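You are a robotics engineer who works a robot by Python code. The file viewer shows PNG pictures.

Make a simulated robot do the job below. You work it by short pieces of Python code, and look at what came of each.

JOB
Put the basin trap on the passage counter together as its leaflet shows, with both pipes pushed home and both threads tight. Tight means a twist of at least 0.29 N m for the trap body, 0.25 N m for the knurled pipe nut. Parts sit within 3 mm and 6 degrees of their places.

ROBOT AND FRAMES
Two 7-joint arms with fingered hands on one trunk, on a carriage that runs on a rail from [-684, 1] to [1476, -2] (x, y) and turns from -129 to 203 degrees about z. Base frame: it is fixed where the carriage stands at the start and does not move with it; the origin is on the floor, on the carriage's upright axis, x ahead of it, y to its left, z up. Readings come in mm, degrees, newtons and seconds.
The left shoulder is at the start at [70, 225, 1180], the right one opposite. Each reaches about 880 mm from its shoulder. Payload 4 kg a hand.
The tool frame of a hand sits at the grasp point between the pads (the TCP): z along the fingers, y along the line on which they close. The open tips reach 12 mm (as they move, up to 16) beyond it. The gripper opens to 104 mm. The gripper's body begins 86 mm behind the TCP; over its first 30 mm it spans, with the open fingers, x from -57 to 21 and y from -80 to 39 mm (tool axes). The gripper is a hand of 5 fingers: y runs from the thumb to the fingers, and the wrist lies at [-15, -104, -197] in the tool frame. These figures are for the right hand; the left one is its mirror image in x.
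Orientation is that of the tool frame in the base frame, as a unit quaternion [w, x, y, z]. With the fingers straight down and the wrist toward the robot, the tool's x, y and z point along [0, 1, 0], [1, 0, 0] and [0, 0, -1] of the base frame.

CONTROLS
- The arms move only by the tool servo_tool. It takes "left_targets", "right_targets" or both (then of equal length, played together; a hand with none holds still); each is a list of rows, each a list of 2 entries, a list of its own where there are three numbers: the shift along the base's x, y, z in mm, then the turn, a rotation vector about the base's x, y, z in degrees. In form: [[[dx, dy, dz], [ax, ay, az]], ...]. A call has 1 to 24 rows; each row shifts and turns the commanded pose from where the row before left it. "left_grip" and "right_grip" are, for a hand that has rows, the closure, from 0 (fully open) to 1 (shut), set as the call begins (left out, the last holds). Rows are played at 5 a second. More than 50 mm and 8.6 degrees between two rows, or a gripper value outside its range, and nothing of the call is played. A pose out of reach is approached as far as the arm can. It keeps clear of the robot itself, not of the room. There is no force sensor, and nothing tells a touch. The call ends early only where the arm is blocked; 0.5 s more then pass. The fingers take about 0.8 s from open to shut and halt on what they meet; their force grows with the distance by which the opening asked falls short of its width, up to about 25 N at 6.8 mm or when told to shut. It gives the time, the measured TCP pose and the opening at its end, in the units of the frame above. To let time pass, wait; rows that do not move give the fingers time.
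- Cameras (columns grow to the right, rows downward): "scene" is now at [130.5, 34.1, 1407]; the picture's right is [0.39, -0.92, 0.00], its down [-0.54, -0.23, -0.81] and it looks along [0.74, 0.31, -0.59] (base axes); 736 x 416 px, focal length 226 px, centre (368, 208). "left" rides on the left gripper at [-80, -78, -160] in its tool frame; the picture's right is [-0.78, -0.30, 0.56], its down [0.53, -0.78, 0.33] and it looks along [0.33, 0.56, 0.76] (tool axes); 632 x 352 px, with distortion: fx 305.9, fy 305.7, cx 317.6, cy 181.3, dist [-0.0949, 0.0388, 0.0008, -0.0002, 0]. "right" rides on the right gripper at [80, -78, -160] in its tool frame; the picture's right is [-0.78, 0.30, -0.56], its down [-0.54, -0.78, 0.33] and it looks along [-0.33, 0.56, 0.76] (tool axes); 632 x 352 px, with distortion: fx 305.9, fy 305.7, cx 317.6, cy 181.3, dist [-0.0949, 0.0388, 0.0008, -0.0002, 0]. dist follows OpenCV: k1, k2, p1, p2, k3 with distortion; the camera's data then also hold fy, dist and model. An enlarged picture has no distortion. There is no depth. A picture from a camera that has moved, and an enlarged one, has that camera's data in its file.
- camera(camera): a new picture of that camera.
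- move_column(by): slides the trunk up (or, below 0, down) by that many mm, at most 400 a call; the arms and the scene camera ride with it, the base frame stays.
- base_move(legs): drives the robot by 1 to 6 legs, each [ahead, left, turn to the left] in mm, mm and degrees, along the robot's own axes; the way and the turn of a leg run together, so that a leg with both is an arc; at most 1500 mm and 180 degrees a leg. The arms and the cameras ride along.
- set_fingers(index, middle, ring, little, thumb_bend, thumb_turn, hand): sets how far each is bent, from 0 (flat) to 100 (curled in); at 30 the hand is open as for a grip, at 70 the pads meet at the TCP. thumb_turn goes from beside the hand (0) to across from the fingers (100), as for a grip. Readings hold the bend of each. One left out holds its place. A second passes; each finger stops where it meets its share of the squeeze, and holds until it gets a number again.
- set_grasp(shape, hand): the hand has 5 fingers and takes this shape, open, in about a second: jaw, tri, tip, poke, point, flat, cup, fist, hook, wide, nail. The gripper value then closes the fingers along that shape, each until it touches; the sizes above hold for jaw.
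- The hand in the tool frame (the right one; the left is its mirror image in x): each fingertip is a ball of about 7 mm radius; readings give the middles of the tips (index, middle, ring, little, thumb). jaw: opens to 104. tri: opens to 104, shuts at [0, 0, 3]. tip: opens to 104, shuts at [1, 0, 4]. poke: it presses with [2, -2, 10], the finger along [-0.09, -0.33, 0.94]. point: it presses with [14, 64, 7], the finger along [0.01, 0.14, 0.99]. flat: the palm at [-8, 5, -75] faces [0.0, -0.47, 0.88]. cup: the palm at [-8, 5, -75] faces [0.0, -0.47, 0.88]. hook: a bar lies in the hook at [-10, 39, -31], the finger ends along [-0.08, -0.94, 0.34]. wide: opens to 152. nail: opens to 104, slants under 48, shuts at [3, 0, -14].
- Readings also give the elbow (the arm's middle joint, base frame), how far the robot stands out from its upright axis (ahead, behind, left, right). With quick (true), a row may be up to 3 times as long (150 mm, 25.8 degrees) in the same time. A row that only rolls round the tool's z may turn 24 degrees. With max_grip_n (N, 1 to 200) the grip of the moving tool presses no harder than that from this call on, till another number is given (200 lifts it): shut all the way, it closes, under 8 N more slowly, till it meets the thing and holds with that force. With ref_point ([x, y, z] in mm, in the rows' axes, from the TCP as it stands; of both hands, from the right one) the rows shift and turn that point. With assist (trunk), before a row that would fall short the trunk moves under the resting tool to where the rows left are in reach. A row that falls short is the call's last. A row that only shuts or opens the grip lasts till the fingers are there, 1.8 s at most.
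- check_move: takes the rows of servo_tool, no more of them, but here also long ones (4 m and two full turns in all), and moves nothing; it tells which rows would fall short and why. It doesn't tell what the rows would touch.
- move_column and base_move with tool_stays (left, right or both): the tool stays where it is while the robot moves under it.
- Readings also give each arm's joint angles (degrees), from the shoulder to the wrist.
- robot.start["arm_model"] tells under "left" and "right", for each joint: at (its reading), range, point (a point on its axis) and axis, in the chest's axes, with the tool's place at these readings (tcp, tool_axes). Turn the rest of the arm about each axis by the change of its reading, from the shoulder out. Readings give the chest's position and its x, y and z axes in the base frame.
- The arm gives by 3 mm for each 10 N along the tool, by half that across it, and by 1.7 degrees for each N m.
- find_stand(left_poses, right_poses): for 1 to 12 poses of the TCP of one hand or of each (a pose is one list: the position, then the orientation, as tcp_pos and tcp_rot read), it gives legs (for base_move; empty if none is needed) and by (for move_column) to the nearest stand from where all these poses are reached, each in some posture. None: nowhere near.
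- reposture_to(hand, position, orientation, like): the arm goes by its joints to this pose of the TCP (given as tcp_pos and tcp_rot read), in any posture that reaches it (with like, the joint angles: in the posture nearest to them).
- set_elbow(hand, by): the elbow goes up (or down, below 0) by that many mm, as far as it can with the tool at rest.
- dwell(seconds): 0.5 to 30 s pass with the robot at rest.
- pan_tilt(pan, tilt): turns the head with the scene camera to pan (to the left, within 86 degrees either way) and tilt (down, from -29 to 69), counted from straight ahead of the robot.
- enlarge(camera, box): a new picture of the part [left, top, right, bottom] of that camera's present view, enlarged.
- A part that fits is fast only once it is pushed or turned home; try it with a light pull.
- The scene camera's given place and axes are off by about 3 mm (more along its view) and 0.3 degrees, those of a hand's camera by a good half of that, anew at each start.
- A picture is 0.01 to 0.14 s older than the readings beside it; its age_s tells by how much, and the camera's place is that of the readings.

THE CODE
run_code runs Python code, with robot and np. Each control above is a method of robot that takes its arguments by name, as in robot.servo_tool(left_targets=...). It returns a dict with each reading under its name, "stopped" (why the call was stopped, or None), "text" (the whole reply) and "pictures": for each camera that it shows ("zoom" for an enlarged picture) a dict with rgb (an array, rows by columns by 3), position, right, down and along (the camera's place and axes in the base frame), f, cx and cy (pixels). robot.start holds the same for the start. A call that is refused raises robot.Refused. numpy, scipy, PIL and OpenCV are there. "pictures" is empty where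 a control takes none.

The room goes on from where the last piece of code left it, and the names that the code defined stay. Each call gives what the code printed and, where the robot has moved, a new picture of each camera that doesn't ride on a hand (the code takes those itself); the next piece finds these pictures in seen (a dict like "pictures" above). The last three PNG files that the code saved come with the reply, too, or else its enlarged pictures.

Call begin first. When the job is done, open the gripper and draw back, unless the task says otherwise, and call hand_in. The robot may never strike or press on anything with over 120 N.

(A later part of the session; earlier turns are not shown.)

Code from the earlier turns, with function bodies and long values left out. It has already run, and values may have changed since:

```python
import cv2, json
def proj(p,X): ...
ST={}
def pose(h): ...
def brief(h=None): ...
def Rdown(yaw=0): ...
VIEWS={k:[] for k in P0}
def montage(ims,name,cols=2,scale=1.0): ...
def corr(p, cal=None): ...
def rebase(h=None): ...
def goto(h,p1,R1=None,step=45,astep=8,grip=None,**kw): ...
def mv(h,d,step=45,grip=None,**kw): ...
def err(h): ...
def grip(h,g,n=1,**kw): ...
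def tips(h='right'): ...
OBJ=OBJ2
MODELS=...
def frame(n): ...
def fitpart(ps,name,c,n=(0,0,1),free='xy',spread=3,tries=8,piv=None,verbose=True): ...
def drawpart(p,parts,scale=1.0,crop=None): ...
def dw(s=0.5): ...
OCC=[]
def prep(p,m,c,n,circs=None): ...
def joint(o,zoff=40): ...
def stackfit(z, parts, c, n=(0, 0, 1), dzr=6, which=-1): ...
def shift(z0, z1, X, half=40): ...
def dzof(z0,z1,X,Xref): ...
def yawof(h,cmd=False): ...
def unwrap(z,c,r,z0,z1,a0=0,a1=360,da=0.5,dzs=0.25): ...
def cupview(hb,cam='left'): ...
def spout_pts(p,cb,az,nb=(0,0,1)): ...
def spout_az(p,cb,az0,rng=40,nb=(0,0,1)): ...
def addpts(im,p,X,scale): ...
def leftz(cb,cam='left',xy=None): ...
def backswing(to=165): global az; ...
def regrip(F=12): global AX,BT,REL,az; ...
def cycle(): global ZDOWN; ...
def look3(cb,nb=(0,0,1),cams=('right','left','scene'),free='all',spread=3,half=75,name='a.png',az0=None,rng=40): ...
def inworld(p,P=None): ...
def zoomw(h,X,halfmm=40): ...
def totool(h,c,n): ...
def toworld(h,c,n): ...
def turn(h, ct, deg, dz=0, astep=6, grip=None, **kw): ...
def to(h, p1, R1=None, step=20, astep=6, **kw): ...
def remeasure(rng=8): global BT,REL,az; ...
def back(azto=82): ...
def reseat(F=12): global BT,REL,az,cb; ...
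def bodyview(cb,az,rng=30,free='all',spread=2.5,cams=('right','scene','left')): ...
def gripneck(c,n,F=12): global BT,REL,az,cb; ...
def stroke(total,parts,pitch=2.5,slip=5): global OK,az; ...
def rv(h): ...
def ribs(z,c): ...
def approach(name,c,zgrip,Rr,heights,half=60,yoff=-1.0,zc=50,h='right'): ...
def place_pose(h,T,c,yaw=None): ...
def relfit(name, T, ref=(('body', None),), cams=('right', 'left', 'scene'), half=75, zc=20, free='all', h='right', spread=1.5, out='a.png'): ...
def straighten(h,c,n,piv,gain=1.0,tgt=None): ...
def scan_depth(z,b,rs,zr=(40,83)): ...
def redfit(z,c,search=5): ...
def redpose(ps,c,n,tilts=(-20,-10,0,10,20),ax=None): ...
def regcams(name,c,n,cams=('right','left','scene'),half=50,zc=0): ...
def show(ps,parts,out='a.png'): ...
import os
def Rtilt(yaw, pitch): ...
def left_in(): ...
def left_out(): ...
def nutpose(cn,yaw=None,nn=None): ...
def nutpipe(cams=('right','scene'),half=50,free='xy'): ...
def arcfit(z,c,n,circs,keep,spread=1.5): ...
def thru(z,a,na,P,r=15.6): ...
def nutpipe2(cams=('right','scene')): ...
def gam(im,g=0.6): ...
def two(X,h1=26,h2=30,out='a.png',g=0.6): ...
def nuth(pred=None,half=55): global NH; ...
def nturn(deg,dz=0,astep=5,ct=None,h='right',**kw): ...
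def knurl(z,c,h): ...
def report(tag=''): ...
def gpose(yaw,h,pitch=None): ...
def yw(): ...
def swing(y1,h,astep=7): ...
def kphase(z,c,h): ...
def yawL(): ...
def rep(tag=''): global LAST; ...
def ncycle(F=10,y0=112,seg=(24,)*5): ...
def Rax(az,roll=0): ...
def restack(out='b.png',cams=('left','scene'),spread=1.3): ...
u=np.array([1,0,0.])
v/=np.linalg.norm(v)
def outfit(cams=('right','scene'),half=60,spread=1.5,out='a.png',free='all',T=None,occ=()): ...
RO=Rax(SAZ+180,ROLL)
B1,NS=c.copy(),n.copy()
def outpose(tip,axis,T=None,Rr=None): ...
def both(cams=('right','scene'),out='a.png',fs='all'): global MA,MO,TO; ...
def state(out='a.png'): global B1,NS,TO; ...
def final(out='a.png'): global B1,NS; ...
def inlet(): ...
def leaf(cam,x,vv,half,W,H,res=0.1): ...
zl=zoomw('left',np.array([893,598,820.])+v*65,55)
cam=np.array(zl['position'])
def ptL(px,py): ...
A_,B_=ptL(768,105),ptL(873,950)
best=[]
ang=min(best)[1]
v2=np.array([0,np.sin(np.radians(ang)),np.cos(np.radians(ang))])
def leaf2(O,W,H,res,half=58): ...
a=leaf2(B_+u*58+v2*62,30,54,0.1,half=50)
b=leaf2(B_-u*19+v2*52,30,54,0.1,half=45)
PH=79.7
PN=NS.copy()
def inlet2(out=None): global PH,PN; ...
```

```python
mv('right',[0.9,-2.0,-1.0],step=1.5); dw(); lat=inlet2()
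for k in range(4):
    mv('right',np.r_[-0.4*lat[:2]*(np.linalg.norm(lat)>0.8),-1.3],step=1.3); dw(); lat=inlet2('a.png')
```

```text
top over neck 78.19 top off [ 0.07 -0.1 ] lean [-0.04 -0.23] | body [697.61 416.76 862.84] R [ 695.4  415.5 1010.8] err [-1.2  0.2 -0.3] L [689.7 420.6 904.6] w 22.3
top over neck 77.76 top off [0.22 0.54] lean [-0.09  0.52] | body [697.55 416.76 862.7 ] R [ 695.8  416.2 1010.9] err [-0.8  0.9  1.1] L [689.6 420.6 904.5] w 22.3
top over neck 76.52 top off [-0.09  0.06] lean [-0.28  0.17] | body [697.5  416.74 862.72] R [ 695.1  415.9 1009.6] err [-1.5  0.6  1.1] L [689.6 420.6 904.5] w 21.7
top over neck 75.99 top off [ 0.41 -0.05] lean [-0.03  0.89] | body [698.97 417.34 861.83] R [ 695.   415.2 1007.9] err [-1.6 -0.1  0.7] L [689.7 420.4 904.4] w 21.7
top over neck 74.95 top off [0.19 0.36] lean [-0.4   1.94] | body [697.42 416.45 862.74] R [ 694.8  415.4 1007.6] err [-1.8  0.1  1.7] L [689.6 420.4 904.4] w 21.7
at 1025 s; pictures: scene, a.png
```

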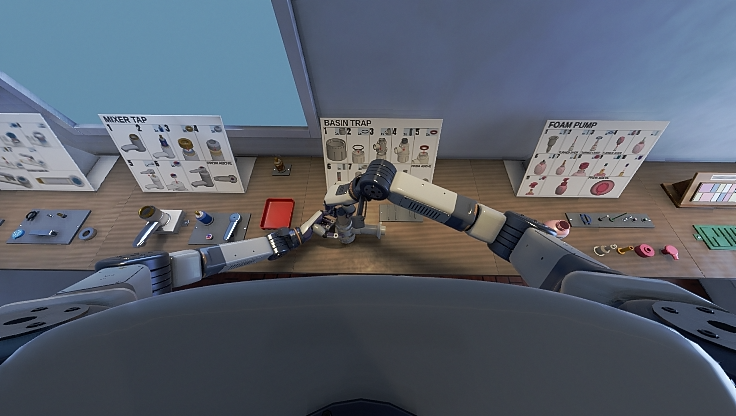

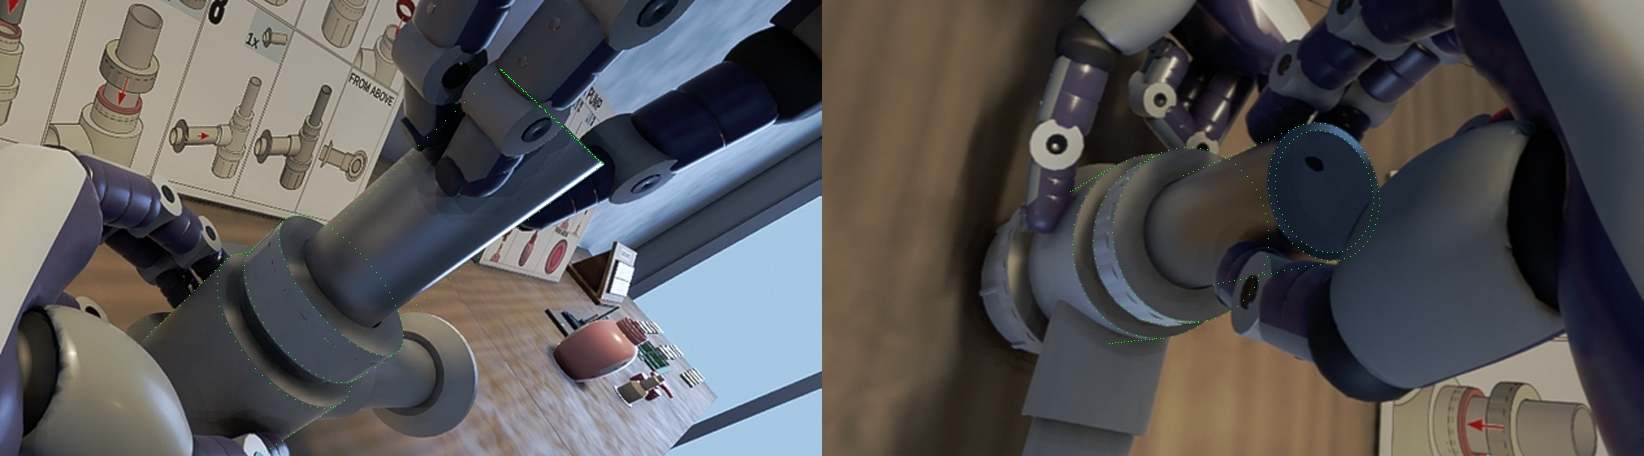

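```python
PN=NS.copy(); grip('right',1.0,2,max_grip_n=22); dw(); inlet()
for k in range(4):
    mv('right',[0,0,-2.2],step=1.1); dw(); im=inlet(); PN=NS.copy(); lat=inlet2('a.png')
    if not 16<ST['right_grip_width']<26 or np.linalg.norm(lat)>3: break
```

```text
pipe top over neck top 75.8 s 0.52 body [697.51 416.58 862.67] R [ 694.8  415.3 1007.5] [-1.8  0.   1.6] L [689.6 420.5 904.4]
pipe top over neck top 76.8 s 0.52 body [698.81 417.54 861.65] R [ 694.8  416.7 1007.5] [-1.8  1.4  3.8] L [689.5 420.4 904.4]
top over neck 75.81 top off [0.24 0.29] lean [-1.92  3.6 ] | body [698.79 417.55 861.61] R [ 694.8  416.7 1007.5] err [-1.8  1.4  3.8] L [689.5 420.4 904.4] w 20.4
pipe top over neck top 75.9 s 0.53 body [697.5  416.75 862.57] R [ 694.5  417.  1007.1] [-2.1  1.7  5.6] L [689.5 420.4 904.5]
top over neck 75.61 top off [0.11 0.43] lean [-2.33  4.71] | body [698.67 417.54 861.74] R [ 694.5  417.  1007.1] err [-2.1  1.7  5.6] L [689.5 420.4 904.5] w 20.4
pipe top over neck top 75.7 s 0.52 body [697.5  416.71 862.62] R [ 695.3  415.9 1006.7] [-1.3  0.6  7.4] L [689.5 420.3 904.5]
top over neck 75.59 top off [-0.16  0.83] lean [0.22 0.18] | body [697.45 416.61 862.6 ] R [ 695.3  415.9 1006.7] err [-1.3  0.6  7.4] L [689.5 420.3 904.5] w 20.3
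pipe top over neck top 76.0 s 0.49 body [697.53 416.78 862.52] R [ 694.7  415.7 1005.6] [-1.9  0.4  8.5] L [689.5 420.3 904.5]
top over neck 76.00 top off [0.28 0.63] lean [ 0.54 -0.22] | body [697.62 416.77 862.42] R [ 694.7  415.7 1005.6] err [-1.9  0.4  8.5] L [689.5 420.3 904.5] w 20.3
at 1032 s; pictures: scene, a.png
```

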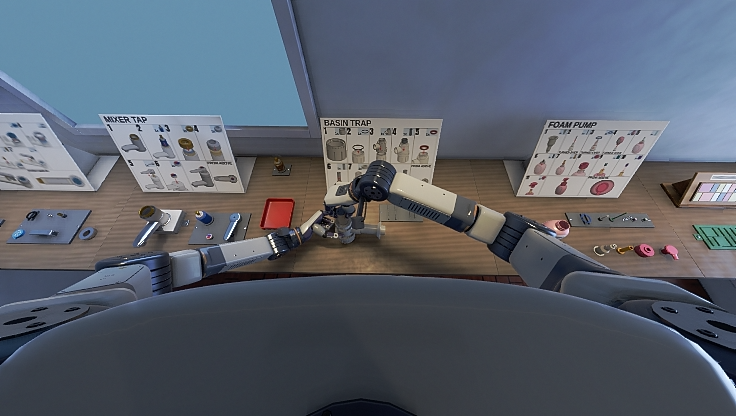

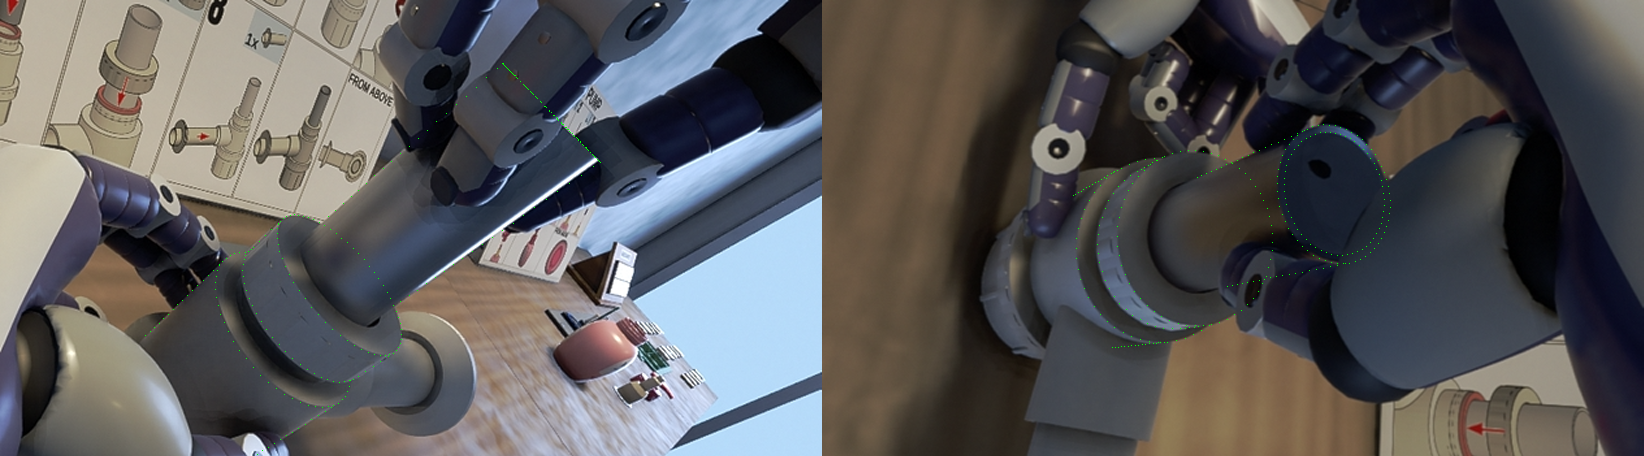

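```python
mv('right',[0,0,7.5],step=1.5); dw(); grip('right',1.0,1,max_grip_n=12); dw(); ims=[inlet()]
for k in range(4):
    mv('right',[0,0,1.0],step=1); dw(); ims.append(inlet())
montage(ims[-4:],'a.png',2)
```

```text
pipe top over neck top 76.5 s 0.52 body [698.08 417.24 862.39] R [ 694.8  416.  1006.6] [-1.8  0.7  2. ] L [689.6 420.6 904.8]
pipe top over neck top 77.2 s 0.51 body [698.8  417.54 862.  ] R [ 695.1  416.2 1007.8] [-1.5  0.9  2.2] L [689.7 420.5 904.8]
pipe top over neck top 77.2 s 0.49 body [697.81 417.01 862.69] R [ 695.6  416.8 1008.5] [-1.   1.5  1.9] L [689.6 420.6 904.7]
pipe top over neck top 77.3 s 0.49 body [697.75 416.88 862.75] R [ 695.5  416.7 1008.5] [-1.1  1.4  0.9] L [689.6 420.5 904.6]
pipe top over neck top 78.4 s 0.50 body [698.01 416.98 862.58] R [ 695.4  416.5 1009.7] [-1.2  1.2  1.1] L [689.7 420.5 904.7]
at 1038 s; pictures: scene, a.png
```

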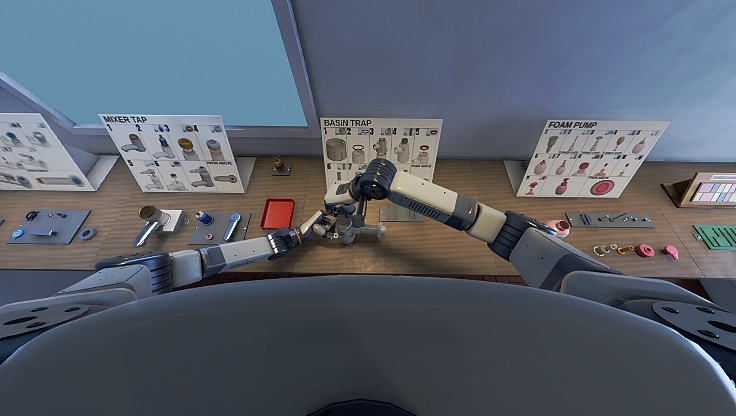

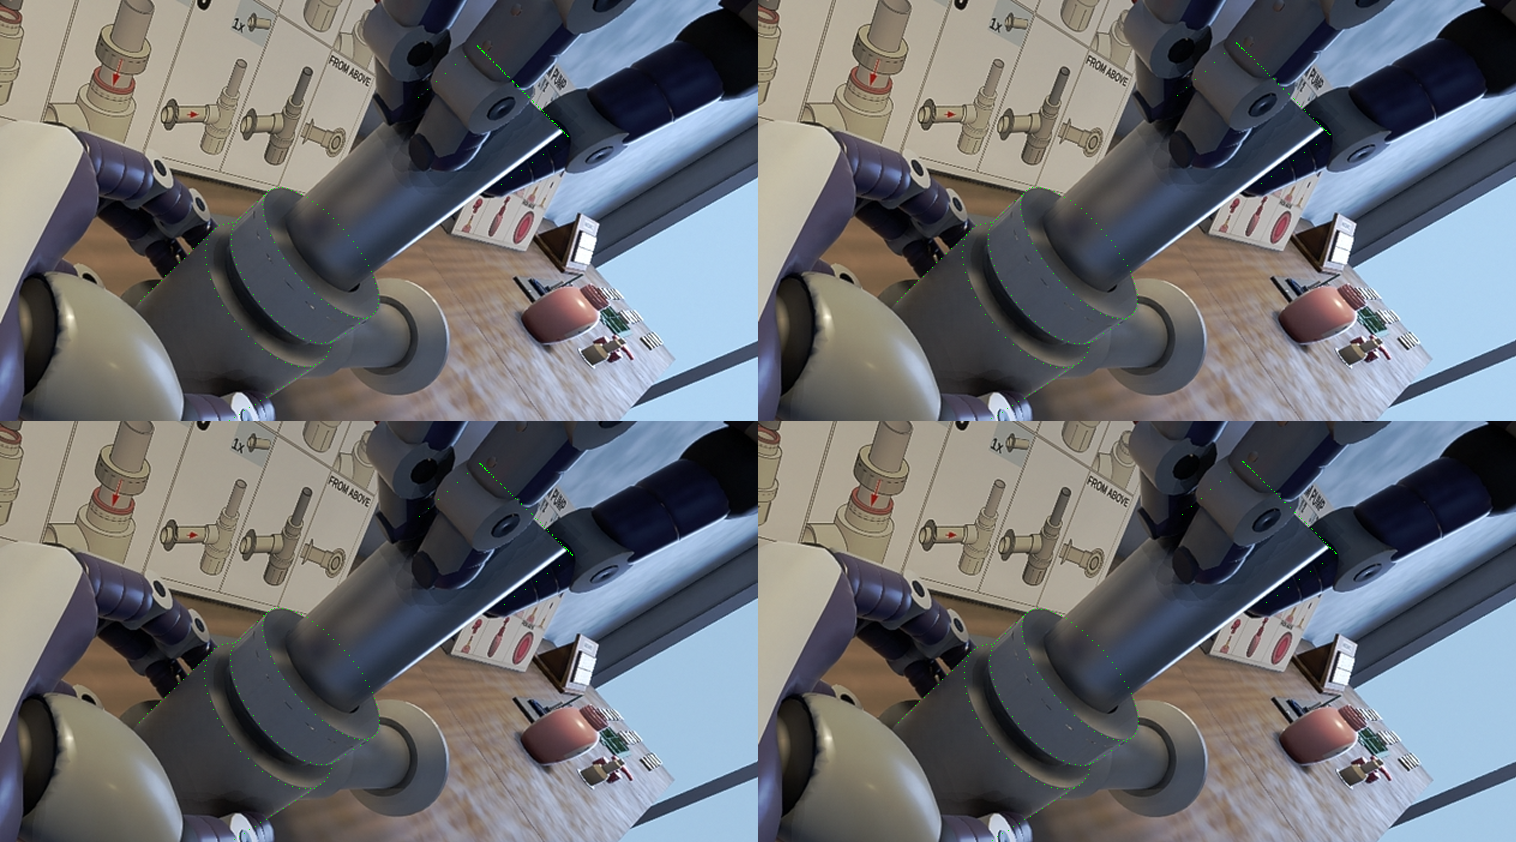

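```python
print(VIEWS.keys() if isinstance(VIEWS,dict) else type(VIEWS)); print(OBJ)
fs=sorted(os.listdir('pics')); print(len(fs),fs[:5],fs[-5:])
for k in VIEWS: print(k,len(VIEWS[k]))
```

```text
dict_keys(['cup', 'red', 'inlet', 'body', 'dip', 'oring', 'nut', 'outlet'])
{'cup': array([717.06, 416.56, 874.24,  32.01]), 'red': array([776.68, 508.79, 824.93,  21.4 ]), 'inlet': array([846.75, 446.4 , 909.16,  16.04]), 'neck': array([882.21, 357.02, 903.32,  21.5 ]), 'dip': array([1055.14,  305.93,  904.29,   18.2 ]), 'dipin': array([1055.12,  305.96,  904.28,   13.65]), 'oring': array([1128.27,  373.59,  822.15,   29.22]), 'oringin': array([1128.3 ,  373.54,  821.55,   24.84]), 'nut': array([1213.89,  359.91,  835.57,   25.56]), 'nutin': array([1213.96,  359.87,  835.37,   16.4 ]), 'outtop': array([1149.68,  570.91,  928.83,   16.02]), 'flange': array([1149.7 ,  570.98,  913.82,   30.09])}
2056 ['000_left.json', '000_left.png', '000_right.json', '000_right.png', '000_scene.json'] ['997_zoom.png', '998_scene.json', '998_scene.png', '999_zoom.json', '999_zoom.png']
cup 16
red 16
inlet 16
body 13
dip 8
oring 10
nut 10
outlet 10
at 1038 s; pictures: none, as the robot has not moved
```

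```python
ims=[]
for p in VIEWS['inlet']:
    pc=corr(p); uv=proj(pc,np.array([[846.75,446.4,820],[846.75,446.4,909.2]])); H,W=p['rgb'].shape[:2]
    ins=[(0<q[0]<W and 0<q[1]<H) for q in uv]; print(p.get('cam'),np.round(pc['position']),ins,p['rgb'].shape)
    ims.append(cv2.resize(gam(p['rgb'],.7),(440,245)))
montage(ims,'a.png',4)
a=leaf2(B_-u*200+v2*62,35,60,0.125,half=55); b=leaf2(B_-u*120+v2*62,35,60,0.125,half=55); montage([a,b],'b.png',2)
```

```text
scene [ 899.  111. 1520.] [np.True_, np.True_] (416, 736, 3)
right [ 823.  323. 1219.] [np.True_, np.True_] (351, 632, 3)
right [ 722.  324. 1152.] [np.True_, np.True_] (351, 632, 3)
right [ 874.  309. 1148.] [np.True_, np.True_] (351, 632, 3)
right [ 671.  443. 1148.] [np.True_, np.True_] (351, 632, 3)
right [ 795.  375. 1158.] [np.True_, np.True_] (351, 632, 3)
scene [1149.  110. 1621.] [np.True_, np.True_] (416, 736, 3)
right [1238.  314. 1129.] [np.True_, np.True_] (351, 632, 3)
right [1216.  407. 1129.] [np.True_, np.True_] (351, 632, 3)
right [1089.  335. 1138.] [np.True_, np.True_] (351, 632, 3)
left [ 544.  362. 1232.] [np.True_, np.True_] (351, 632, 3)
left [ 571.  355. 1144.] [np.True_, np.True_] (351, 632, 3)
left [ 614.  379. 1156.] [np.True_, np.True_] (351, 632, 3)
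left [ 707.  331. 1146.] [np.True_, np.True_] (351, 632, 3)
left [ 765.  356. 1144.] [np.True_, np.True_] (351, 632, 3)
left [ 540.  344. 1102.] [np.True_, np.True_] (351, 632, 3)
at 1038 s; pictures: a.png, b.png
```

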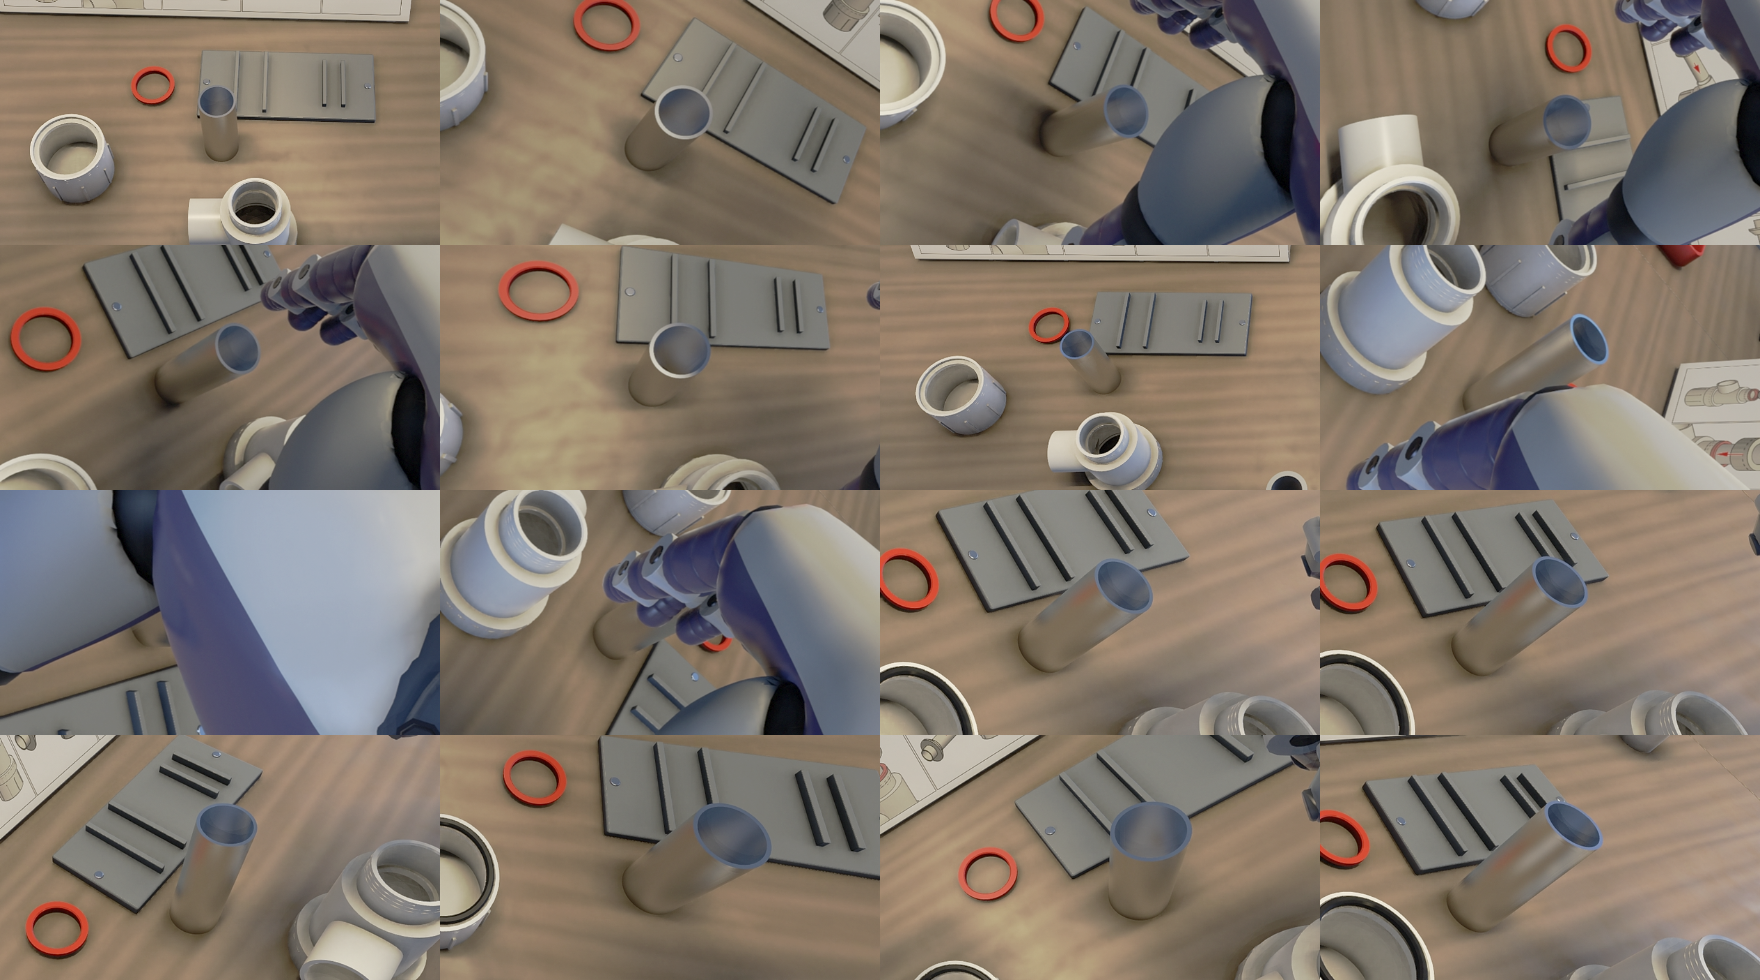

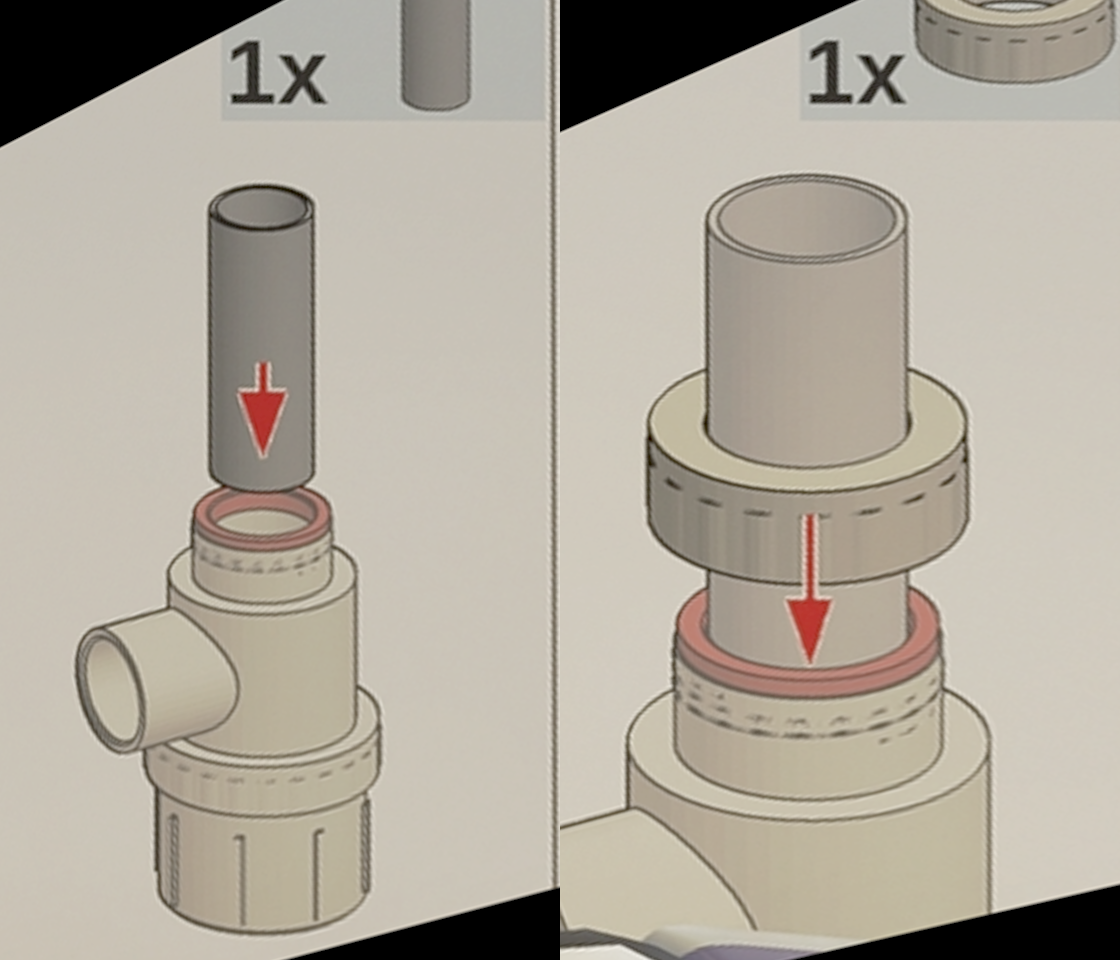

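```python
grip('right',0.6,2); grip('right',0.42,2); dw(); im=inlet()
rebase('right'); mv('right',[0,0,45],step=8); dw(); im2=inlet(); PN=NS.copy(); PH=75.7; lat=inlet2('b.png')
z=zoomw('left',B1+NS*115,48); montage([im,im2],'a.png',2)
```

```text
pipe top over neck top 75.8 s 0.58 body [697.57 416.92 862.5 ] R [ 695.5  416.4 1009.7] [-1.1  1.1  1.1] L [689.5 420.5 904.6]
pipe top over neck top 75.7 s 0.58 body [697.55 416.97 862.6 ] R [ 694.4  417.1 1053.6] [-1.1  0.7 -1.1] L [689.5 420.6 904.6]
top over neck 76.09 top off [0.36 0.14] lean [ 0.37 -0.24] | body [698.32 417.26 862.15] R [ 694.4  417.1 1053.6] err [-1.1  0.7 -1.1] L [689.5 420.6 904.6] w 58.4
at 1043 s; pictures: scene, b.png, a.png
```

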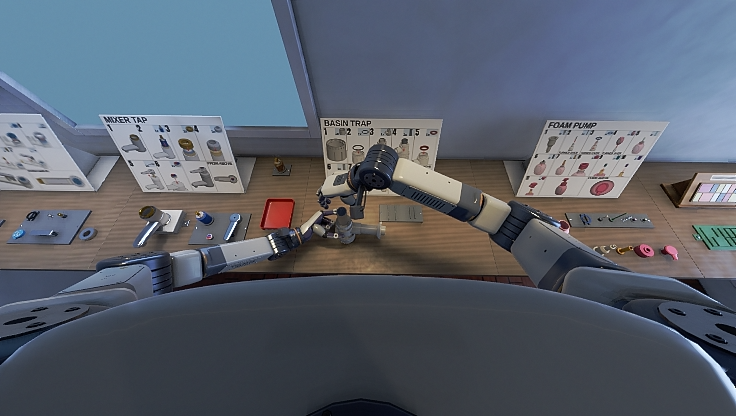

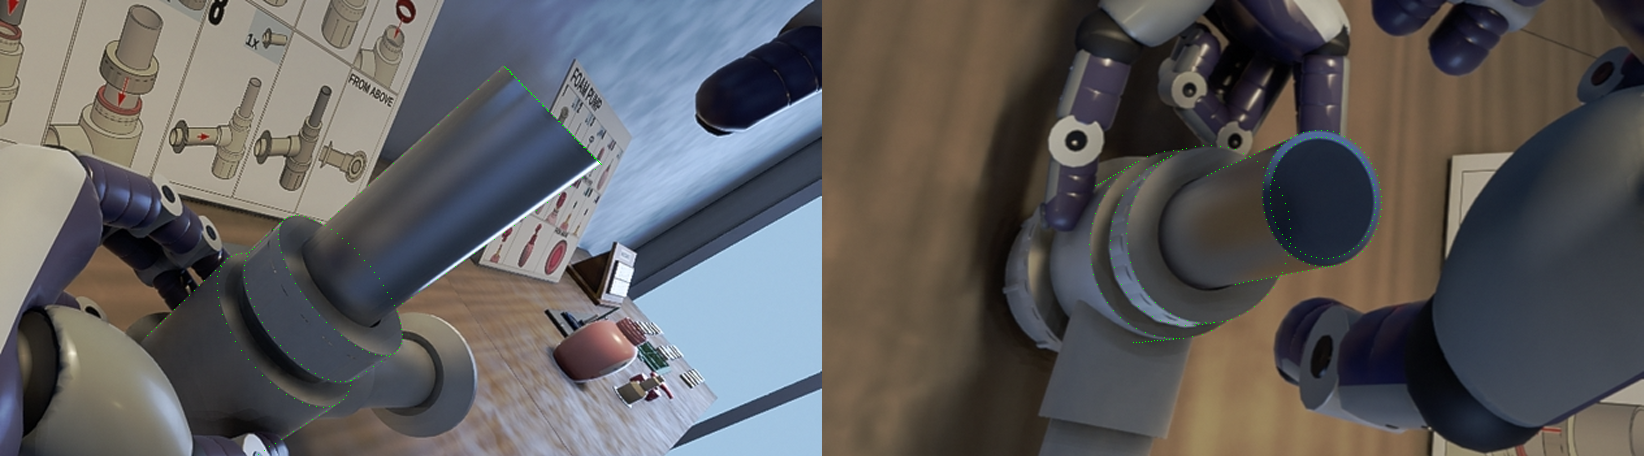

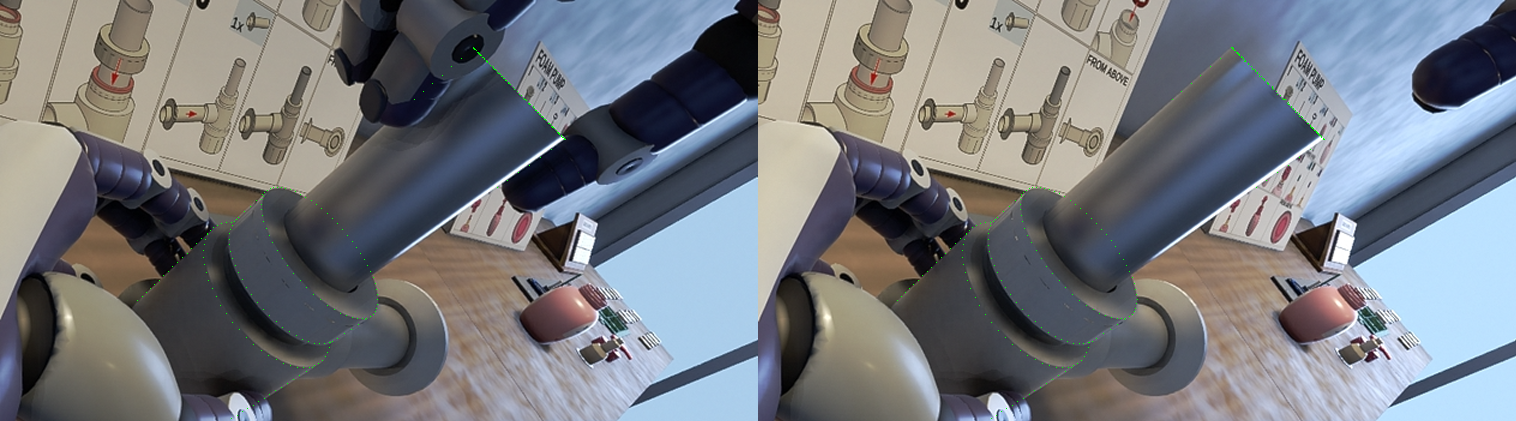

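```python
grip('right',1.0,3,max_grip_n=25); dw(); T=tips('right'); print(T,ST['right_grip_width'])
# centre of the circle through the three tips
P=T[[0,1,4],:2]; A=2*(P[1:]-P[0]); cc=np.linalg.solve(A,(P[1:]**2).sum(1)-(P[0]**2).sum()); print('circum',cc,np.linalg.norm(P[0]-cc))
PT_=B1+NS*159.1; Rr=pose('right')[1]
to('right',PT_+[0,0,20]-Rr.apply([cc[0],cc[1],0]),step=5); dw(); OCC.clear()
z=zoomw('right',PT_-[0,0,5],40); c,n=fitpart(z,'ptop',PT_-NS*20,NS,spread=1.5,tries=3); t=totool('right',c+n*20,n)[0]; print(t)
montage([gam(drawpart(z,[('ptop',c,n)],1.2),.7),gam(zoomw('left',PT_,45)['rgb'],.7)],'a.png',2)
```

```text
[[  5.8   6.4   3.9]
 [ -8.5   0.5   2.9]
 [-24.7  -6.  -64.3]
 [-36.   -5.9 -70. ]
 [ -0.3  -1.5   1.6]] 0.0
circum [-2.66  6.63] 8.464448578147287
ptop at [ 696.61  418.01 1001.08] n [-0.004, -0.0, 1.0] score 0.56
[-4.56  7.53 19.46]
at 1049 s; pictures: scene, a.png
```

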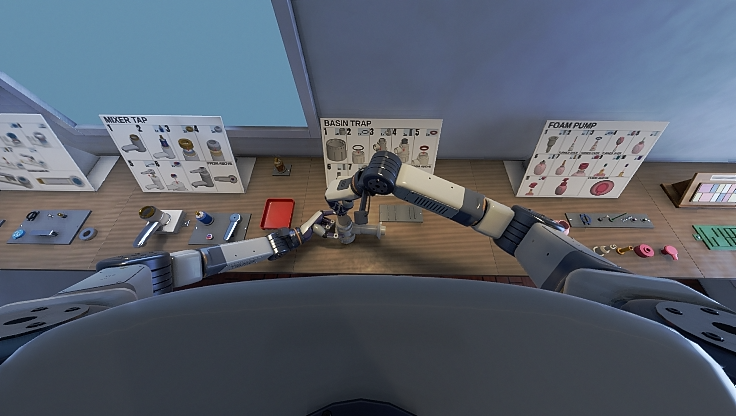

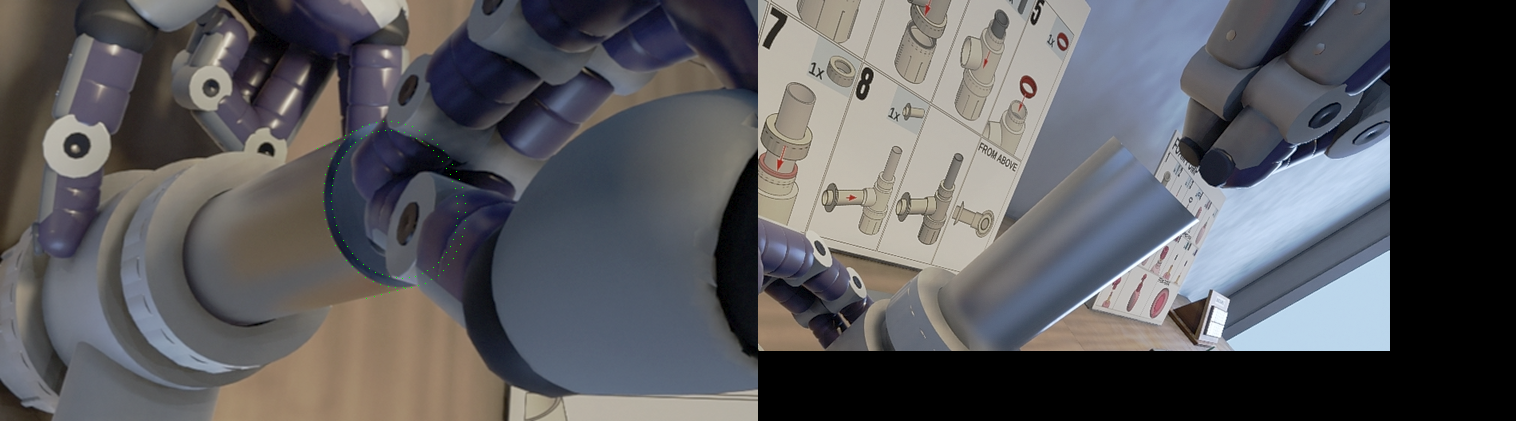

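```python
grip('right',0.9,3,max_grip_n=200); dw(); T=tips('right'); print(T[[0,1,4]],ST['right_grip_width'])
P=T[[0,1,4],:2]; A=2*(P[1:]-P[0]); cc=np.linalg.solve(A,(P[1:]**2).sum(1)-(P[0]**2).sum()); print('circum',cc,np.linalg.norm(P[0]-cc))
rebase('right'); mv('right',Rr.apply([0.8*(t[0]-cc[0]),0.8*(t[1]-cc[1]),0])+[0,0,-3],step=3); dw(); OCC.clear()
z=zoomw('right',PT_-[0,0,5],40); c,n=fitpart(z,'ptop',PT_-NS*20,NS,spread=1.5,tries=3); t=totool('right',c+n*20,n)[0]; print(t)
montage([gam(drawpart(z,[('ptop',c,n)],1.2),.7),gam(zoomw('left',PT_,45)['rgb'],.7)],'a.png',2)
```

```text
[[  8.7  11.9   3.4]
 [ -9.5  12.8   4. ]
 [ -0.7 -12.8   2.3]] 10.6
circum [-0.94  1.43] 14.232023749277543
ptop at [ 696.92  418.46 1001.08] n [-0.004, -0.0, 1.0] score 0.48
[-1.37  3.01 16.4 ]
at 1052 s; pictures: scene, a.png
```

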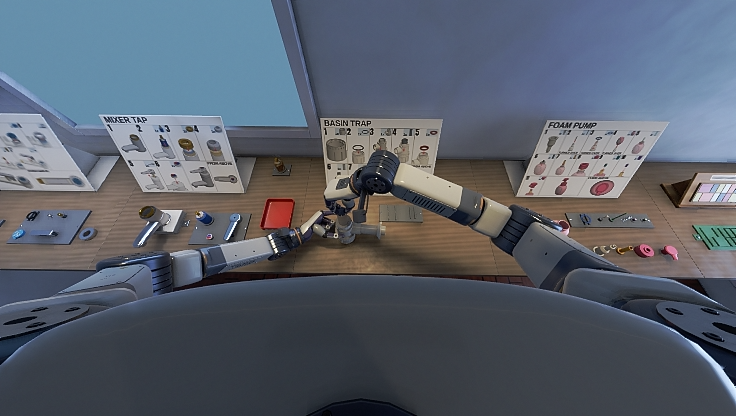

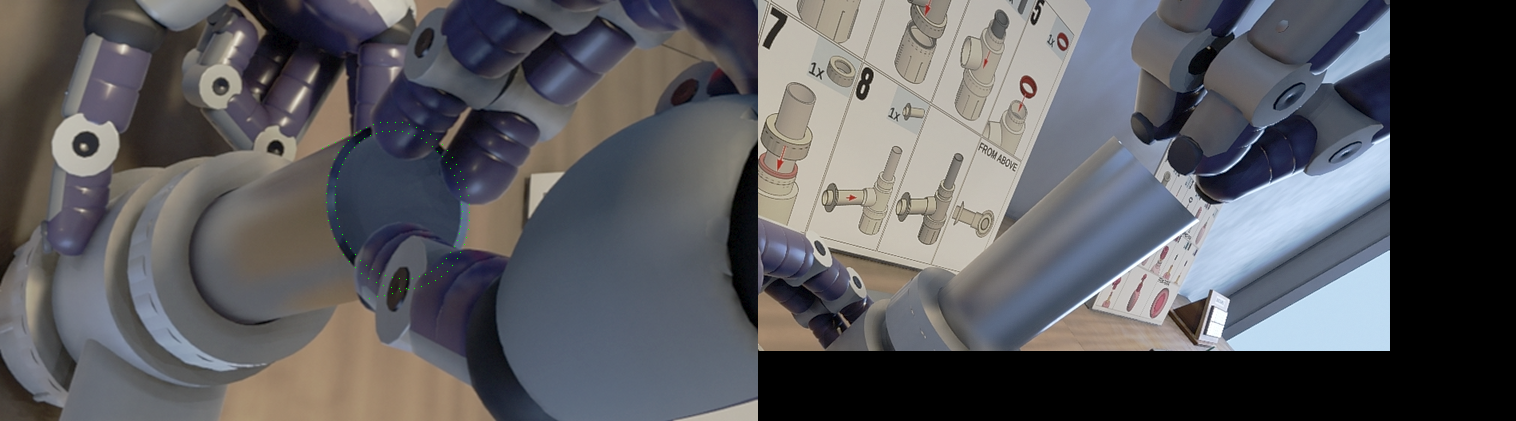

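```python
mv('right',Rr.apply([-0.25,1.0,0])+[0,0,-5],step=2); dw(); inlet(); ims=[]
for k in range(5):
    mv('right',[0,0,-4],step=1.3); dw(); ims.append(inlet()); e=err('right')[0]; T=tips('right')[[0,1,4]]; print('   F %.0f N'%(e[2]/0.3),T.round(1).tolist())
    if e[2]>14.5 or np.abs(e[:2]).max()>4 or T[:,2].min()<-6: break
montage(ims[-4:],'a.png',2)
```

```text
pipe top over neck top 76.0 s 0.68 body [697.48 416.8  862.61] R [ 698.6  415.9 1033.1] [ 1.05 -0.48  0.44] L [689.5 420.6 904.6]
pipe top over neck top 75.6 s 0.67 body [697.53 416.55 862.67] R [ 698.2  415.7 1033.6] [ 0.65 -0.68  4.94] L [689.6 420.4 904.6]
   F 16 N [[10.0, 11.2, 4.3], [-9.5, 12.8, 4.0], [-0.7, -12.8, 2.3]]
pipe top over neck top 75.9 s 0.65 body [697.72 416.78 862.44] R [ 698.3  416.6 1032.7] [0.75 0.22 8.04] L [689.5 420.3 904.7]
   F 27 N [[8.8, 12.7, 2.3], [-9.5, 12.8, 4.0], [-0.7, -12.8, 2.3]]
pipe top over neck top 75.8 s 0.65 body [697.8  416.51 862.46] R [ 697.5  416.3 1032.6] [-0.05 -0.08 11.94] L [689.5 420.1 904.4]
   F 40 N [[7.7, 10.7, 4.2], [-9.0, 12.4, 3.8], [0.5, -13.9, 2.9]]
pipe top over neck top 75.8 s 0.65 body [697.89 416.55 862.61] R [ 695.   416.6 1032.9] [-2.55  0.22 16.24] L [689.6 420.  904.5]
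   F 54 N [[9.0, 12.3, 3.7], [-8.4, 11.4, 4.3], [-0.2, -11.3, 2.7]]
at 1061 s; pictures: scene, a.png
```

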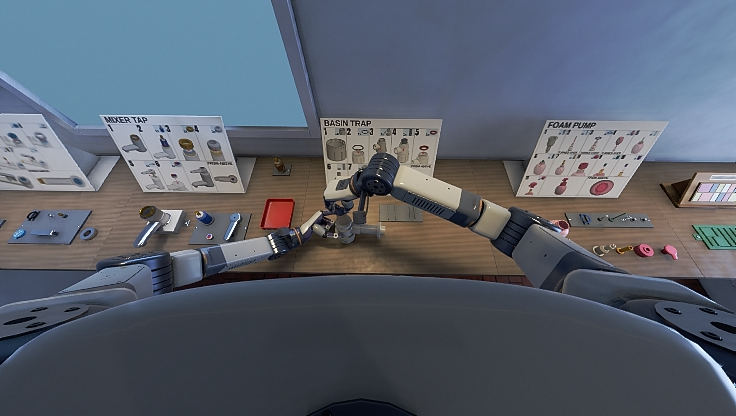

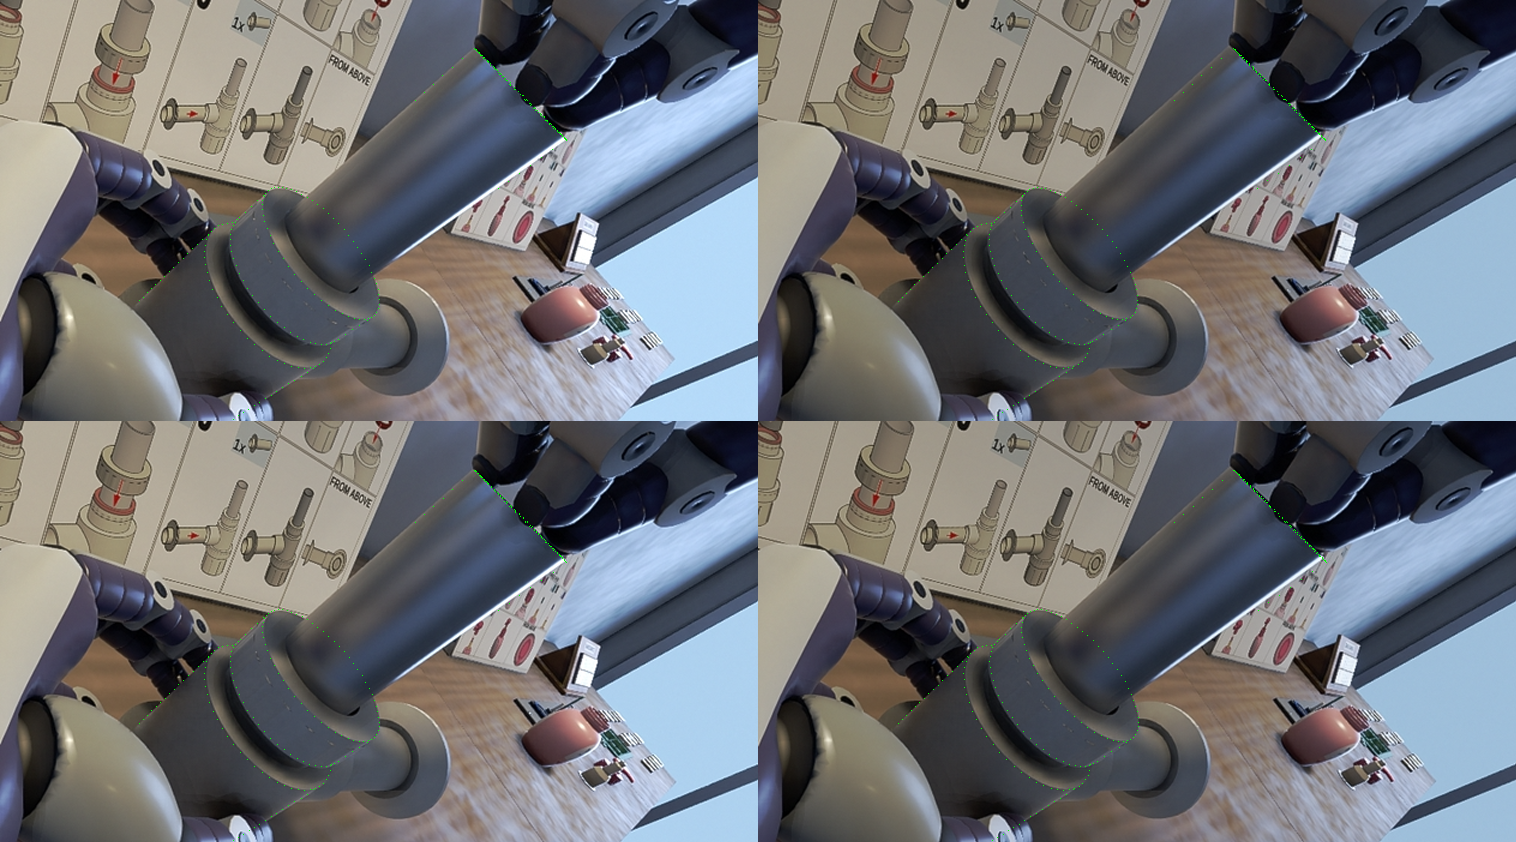

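```python
mv('right',[0,0,24],step=3); dw(); grip('right',0.45,2); 
def gripinlet(F=8):
    Rr=Rdown(75); to('right',PT_+[0,0,-12]-Rr.apply([0,-1.3,0]),Rr,step=6); dw(); OCC.clear()
    for i in range(2):
        z=zoomw('right',PT_-[0,0,15],45); c,n=fitpart(z,'ptop',PT_-NS*20,NS,spread=1.5,tries=3,verbose=False); t=totool('right',c+n*20,n)[0]; print(t)
        if np.hypot(t[0],t[1]+1.3)<1.0: break
        rebase('right'); mv('right',Rr.apply([0.55*t[0],0.55*(t[1]+1.3),0]),step=2); dw()
    grip('right',0.6,1,max_grip_n=4); grip('right',1.0,2,max_grip_n=4); grip('right',1.0,1,max_grip_n=F); dw(); rebase('right')
gripinlet(); ims=[inlet()]
for k in range(3): mv('right',[0,0,1.2],step=1.2); dw(); ims.append(inlet())
montage(ims,'a.png',2)
```

```text
[ -1.99  -3.71 -12.59]
[  0.19  -3.42 -13.8 ]
pipe top over neck top 76.6 s 0.55 body [699.69 417.96 862.39] R [ 696.4  418.9 1007.8] [0. 0. 0.] L [690.7 421.6 903.9]
pipe top over neck top 78.0 s 0.59 body [700.34 418.35 862.23] R [ 696.   417.7 1010.8] [-0.4 -1.2  1.8] L [690.8 421.6 904. ]
pipe top over neck top 80.3 s 0.60 body [700.24 418.36 862.12] R [ 696.5  417.8 1013.3] [ 0.1 -1.1  3.1] L [690.7 421.6 903.9]
pipe top over neck top 80.2 s 0.59 body [699.89 418.26 862.49] R [ 697.3  419.7 1011.6] [0.9 0.8 0.2] L [690.8 421.7 904.1]
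at 1076 s; pictures: scene, a.png
```

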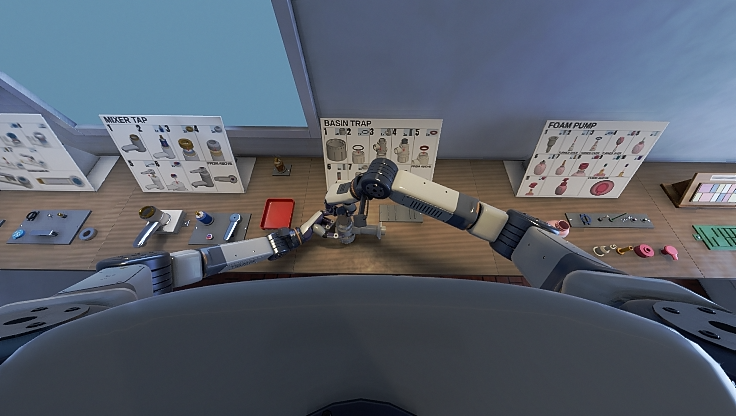

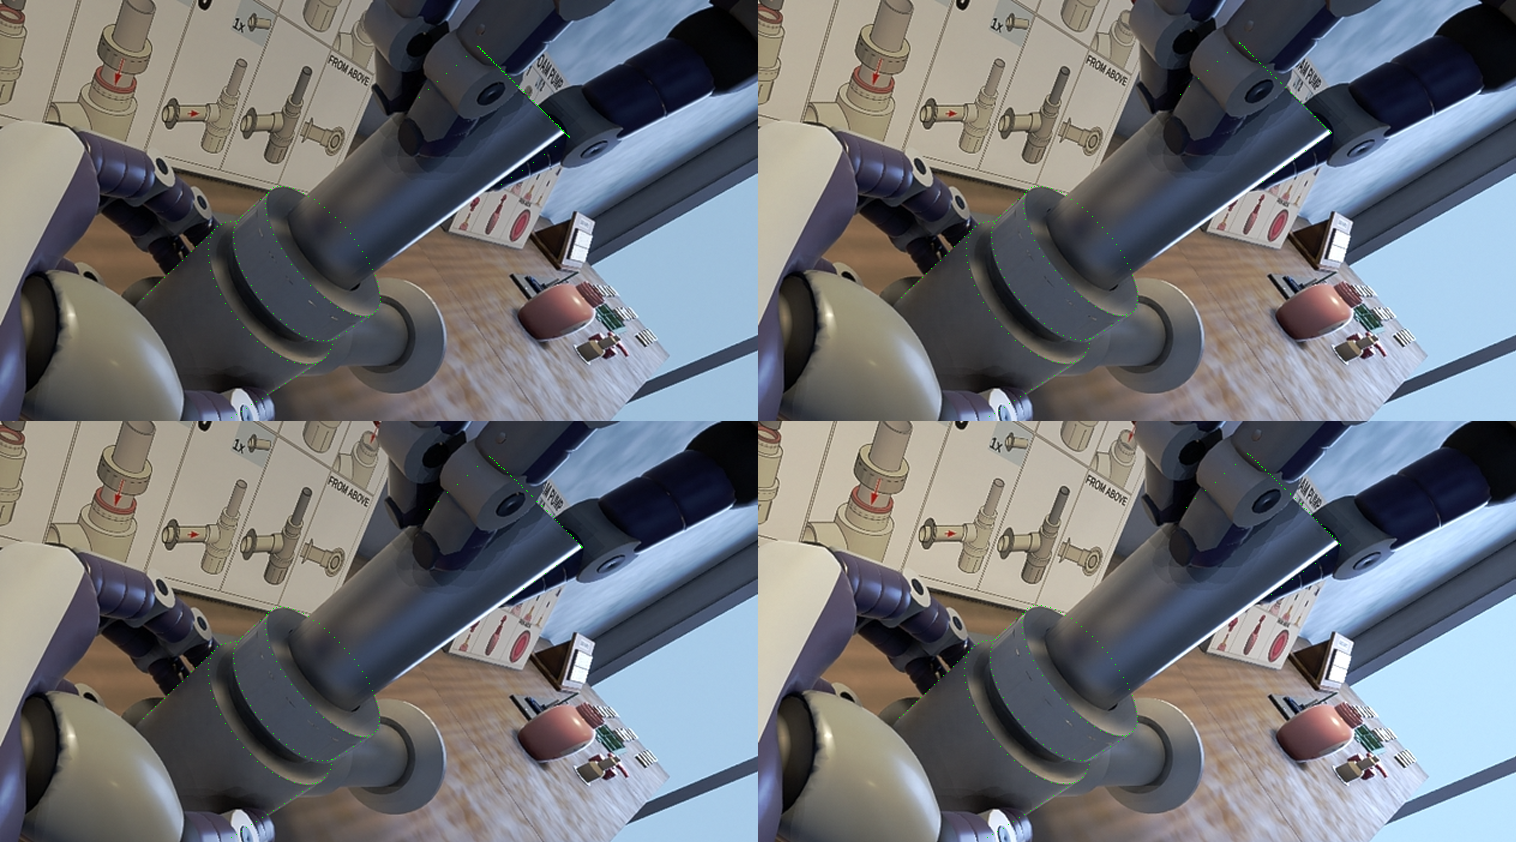

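```python
mv('right',[0,0,-6.5],step=1.5); dw(); inlet(); grip('right',0.6,2); grip('right',0.42,2); dw(); inlet()
rebase('right'); mv('right',[0,0,62],step=10)
goto('right',[850,415,1085],Rdown(60),step=20,astep=6); goto('right',[920,400,1040],RO,step=15,astep=6); goto('right',[895,399,915],step=15); dw(); brief()
c,n,ps=final()
```

```text
pipe top over neck top 76.1 s 0.56 body [698.96 417.88 862.07] R [ 696.8  420.  1007. ] [0.4 1.1 2.1] L [690.5 421.4 904.1]
pipe top over neck top 75.7 s 0.60 body [698.72 417.37 862.28] R [ 697.1  419.  1006.2] [0.7 0.1 1.3] L [690.7 421.6 904.2]
left pos [690.7 421.6 904. ] x [-0.26  0.03 -0.97] y [0.09 1.   0.  ] z [ 0.96 -0.09 -0.26] w 43.6 J [26.1, 39.4, -85.5, 69.0, 29.8, 37.5, 92.0]
right pos [894.  400.  914.7] x [0.04 0.35 0.94] y [ 0.1   0.93 -0.35] z [-0.99  0.1   0.  ] w 59.5 J [-13.3, 22.6, -16.4, 76.1, 132.3, -39.6, -20.1]
t 1092.5 stopped None
stk at [698.2  417.63 862.45] n [-0.002, -0.001, 1.0] score 0.63
out at [727.45 414.97 903.16] n [0.998, -0.067, -0.008] score 0.64
cup bottom [698.3  417.65 820.75] lean [-0.14 -0.03] outlet az/el [-3.86 -0.47] end from axis 29.5 off [-0.05 -0.65 -0.35] angle to axis 90.6
at 1093 s; pictures: scene, a.png
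```

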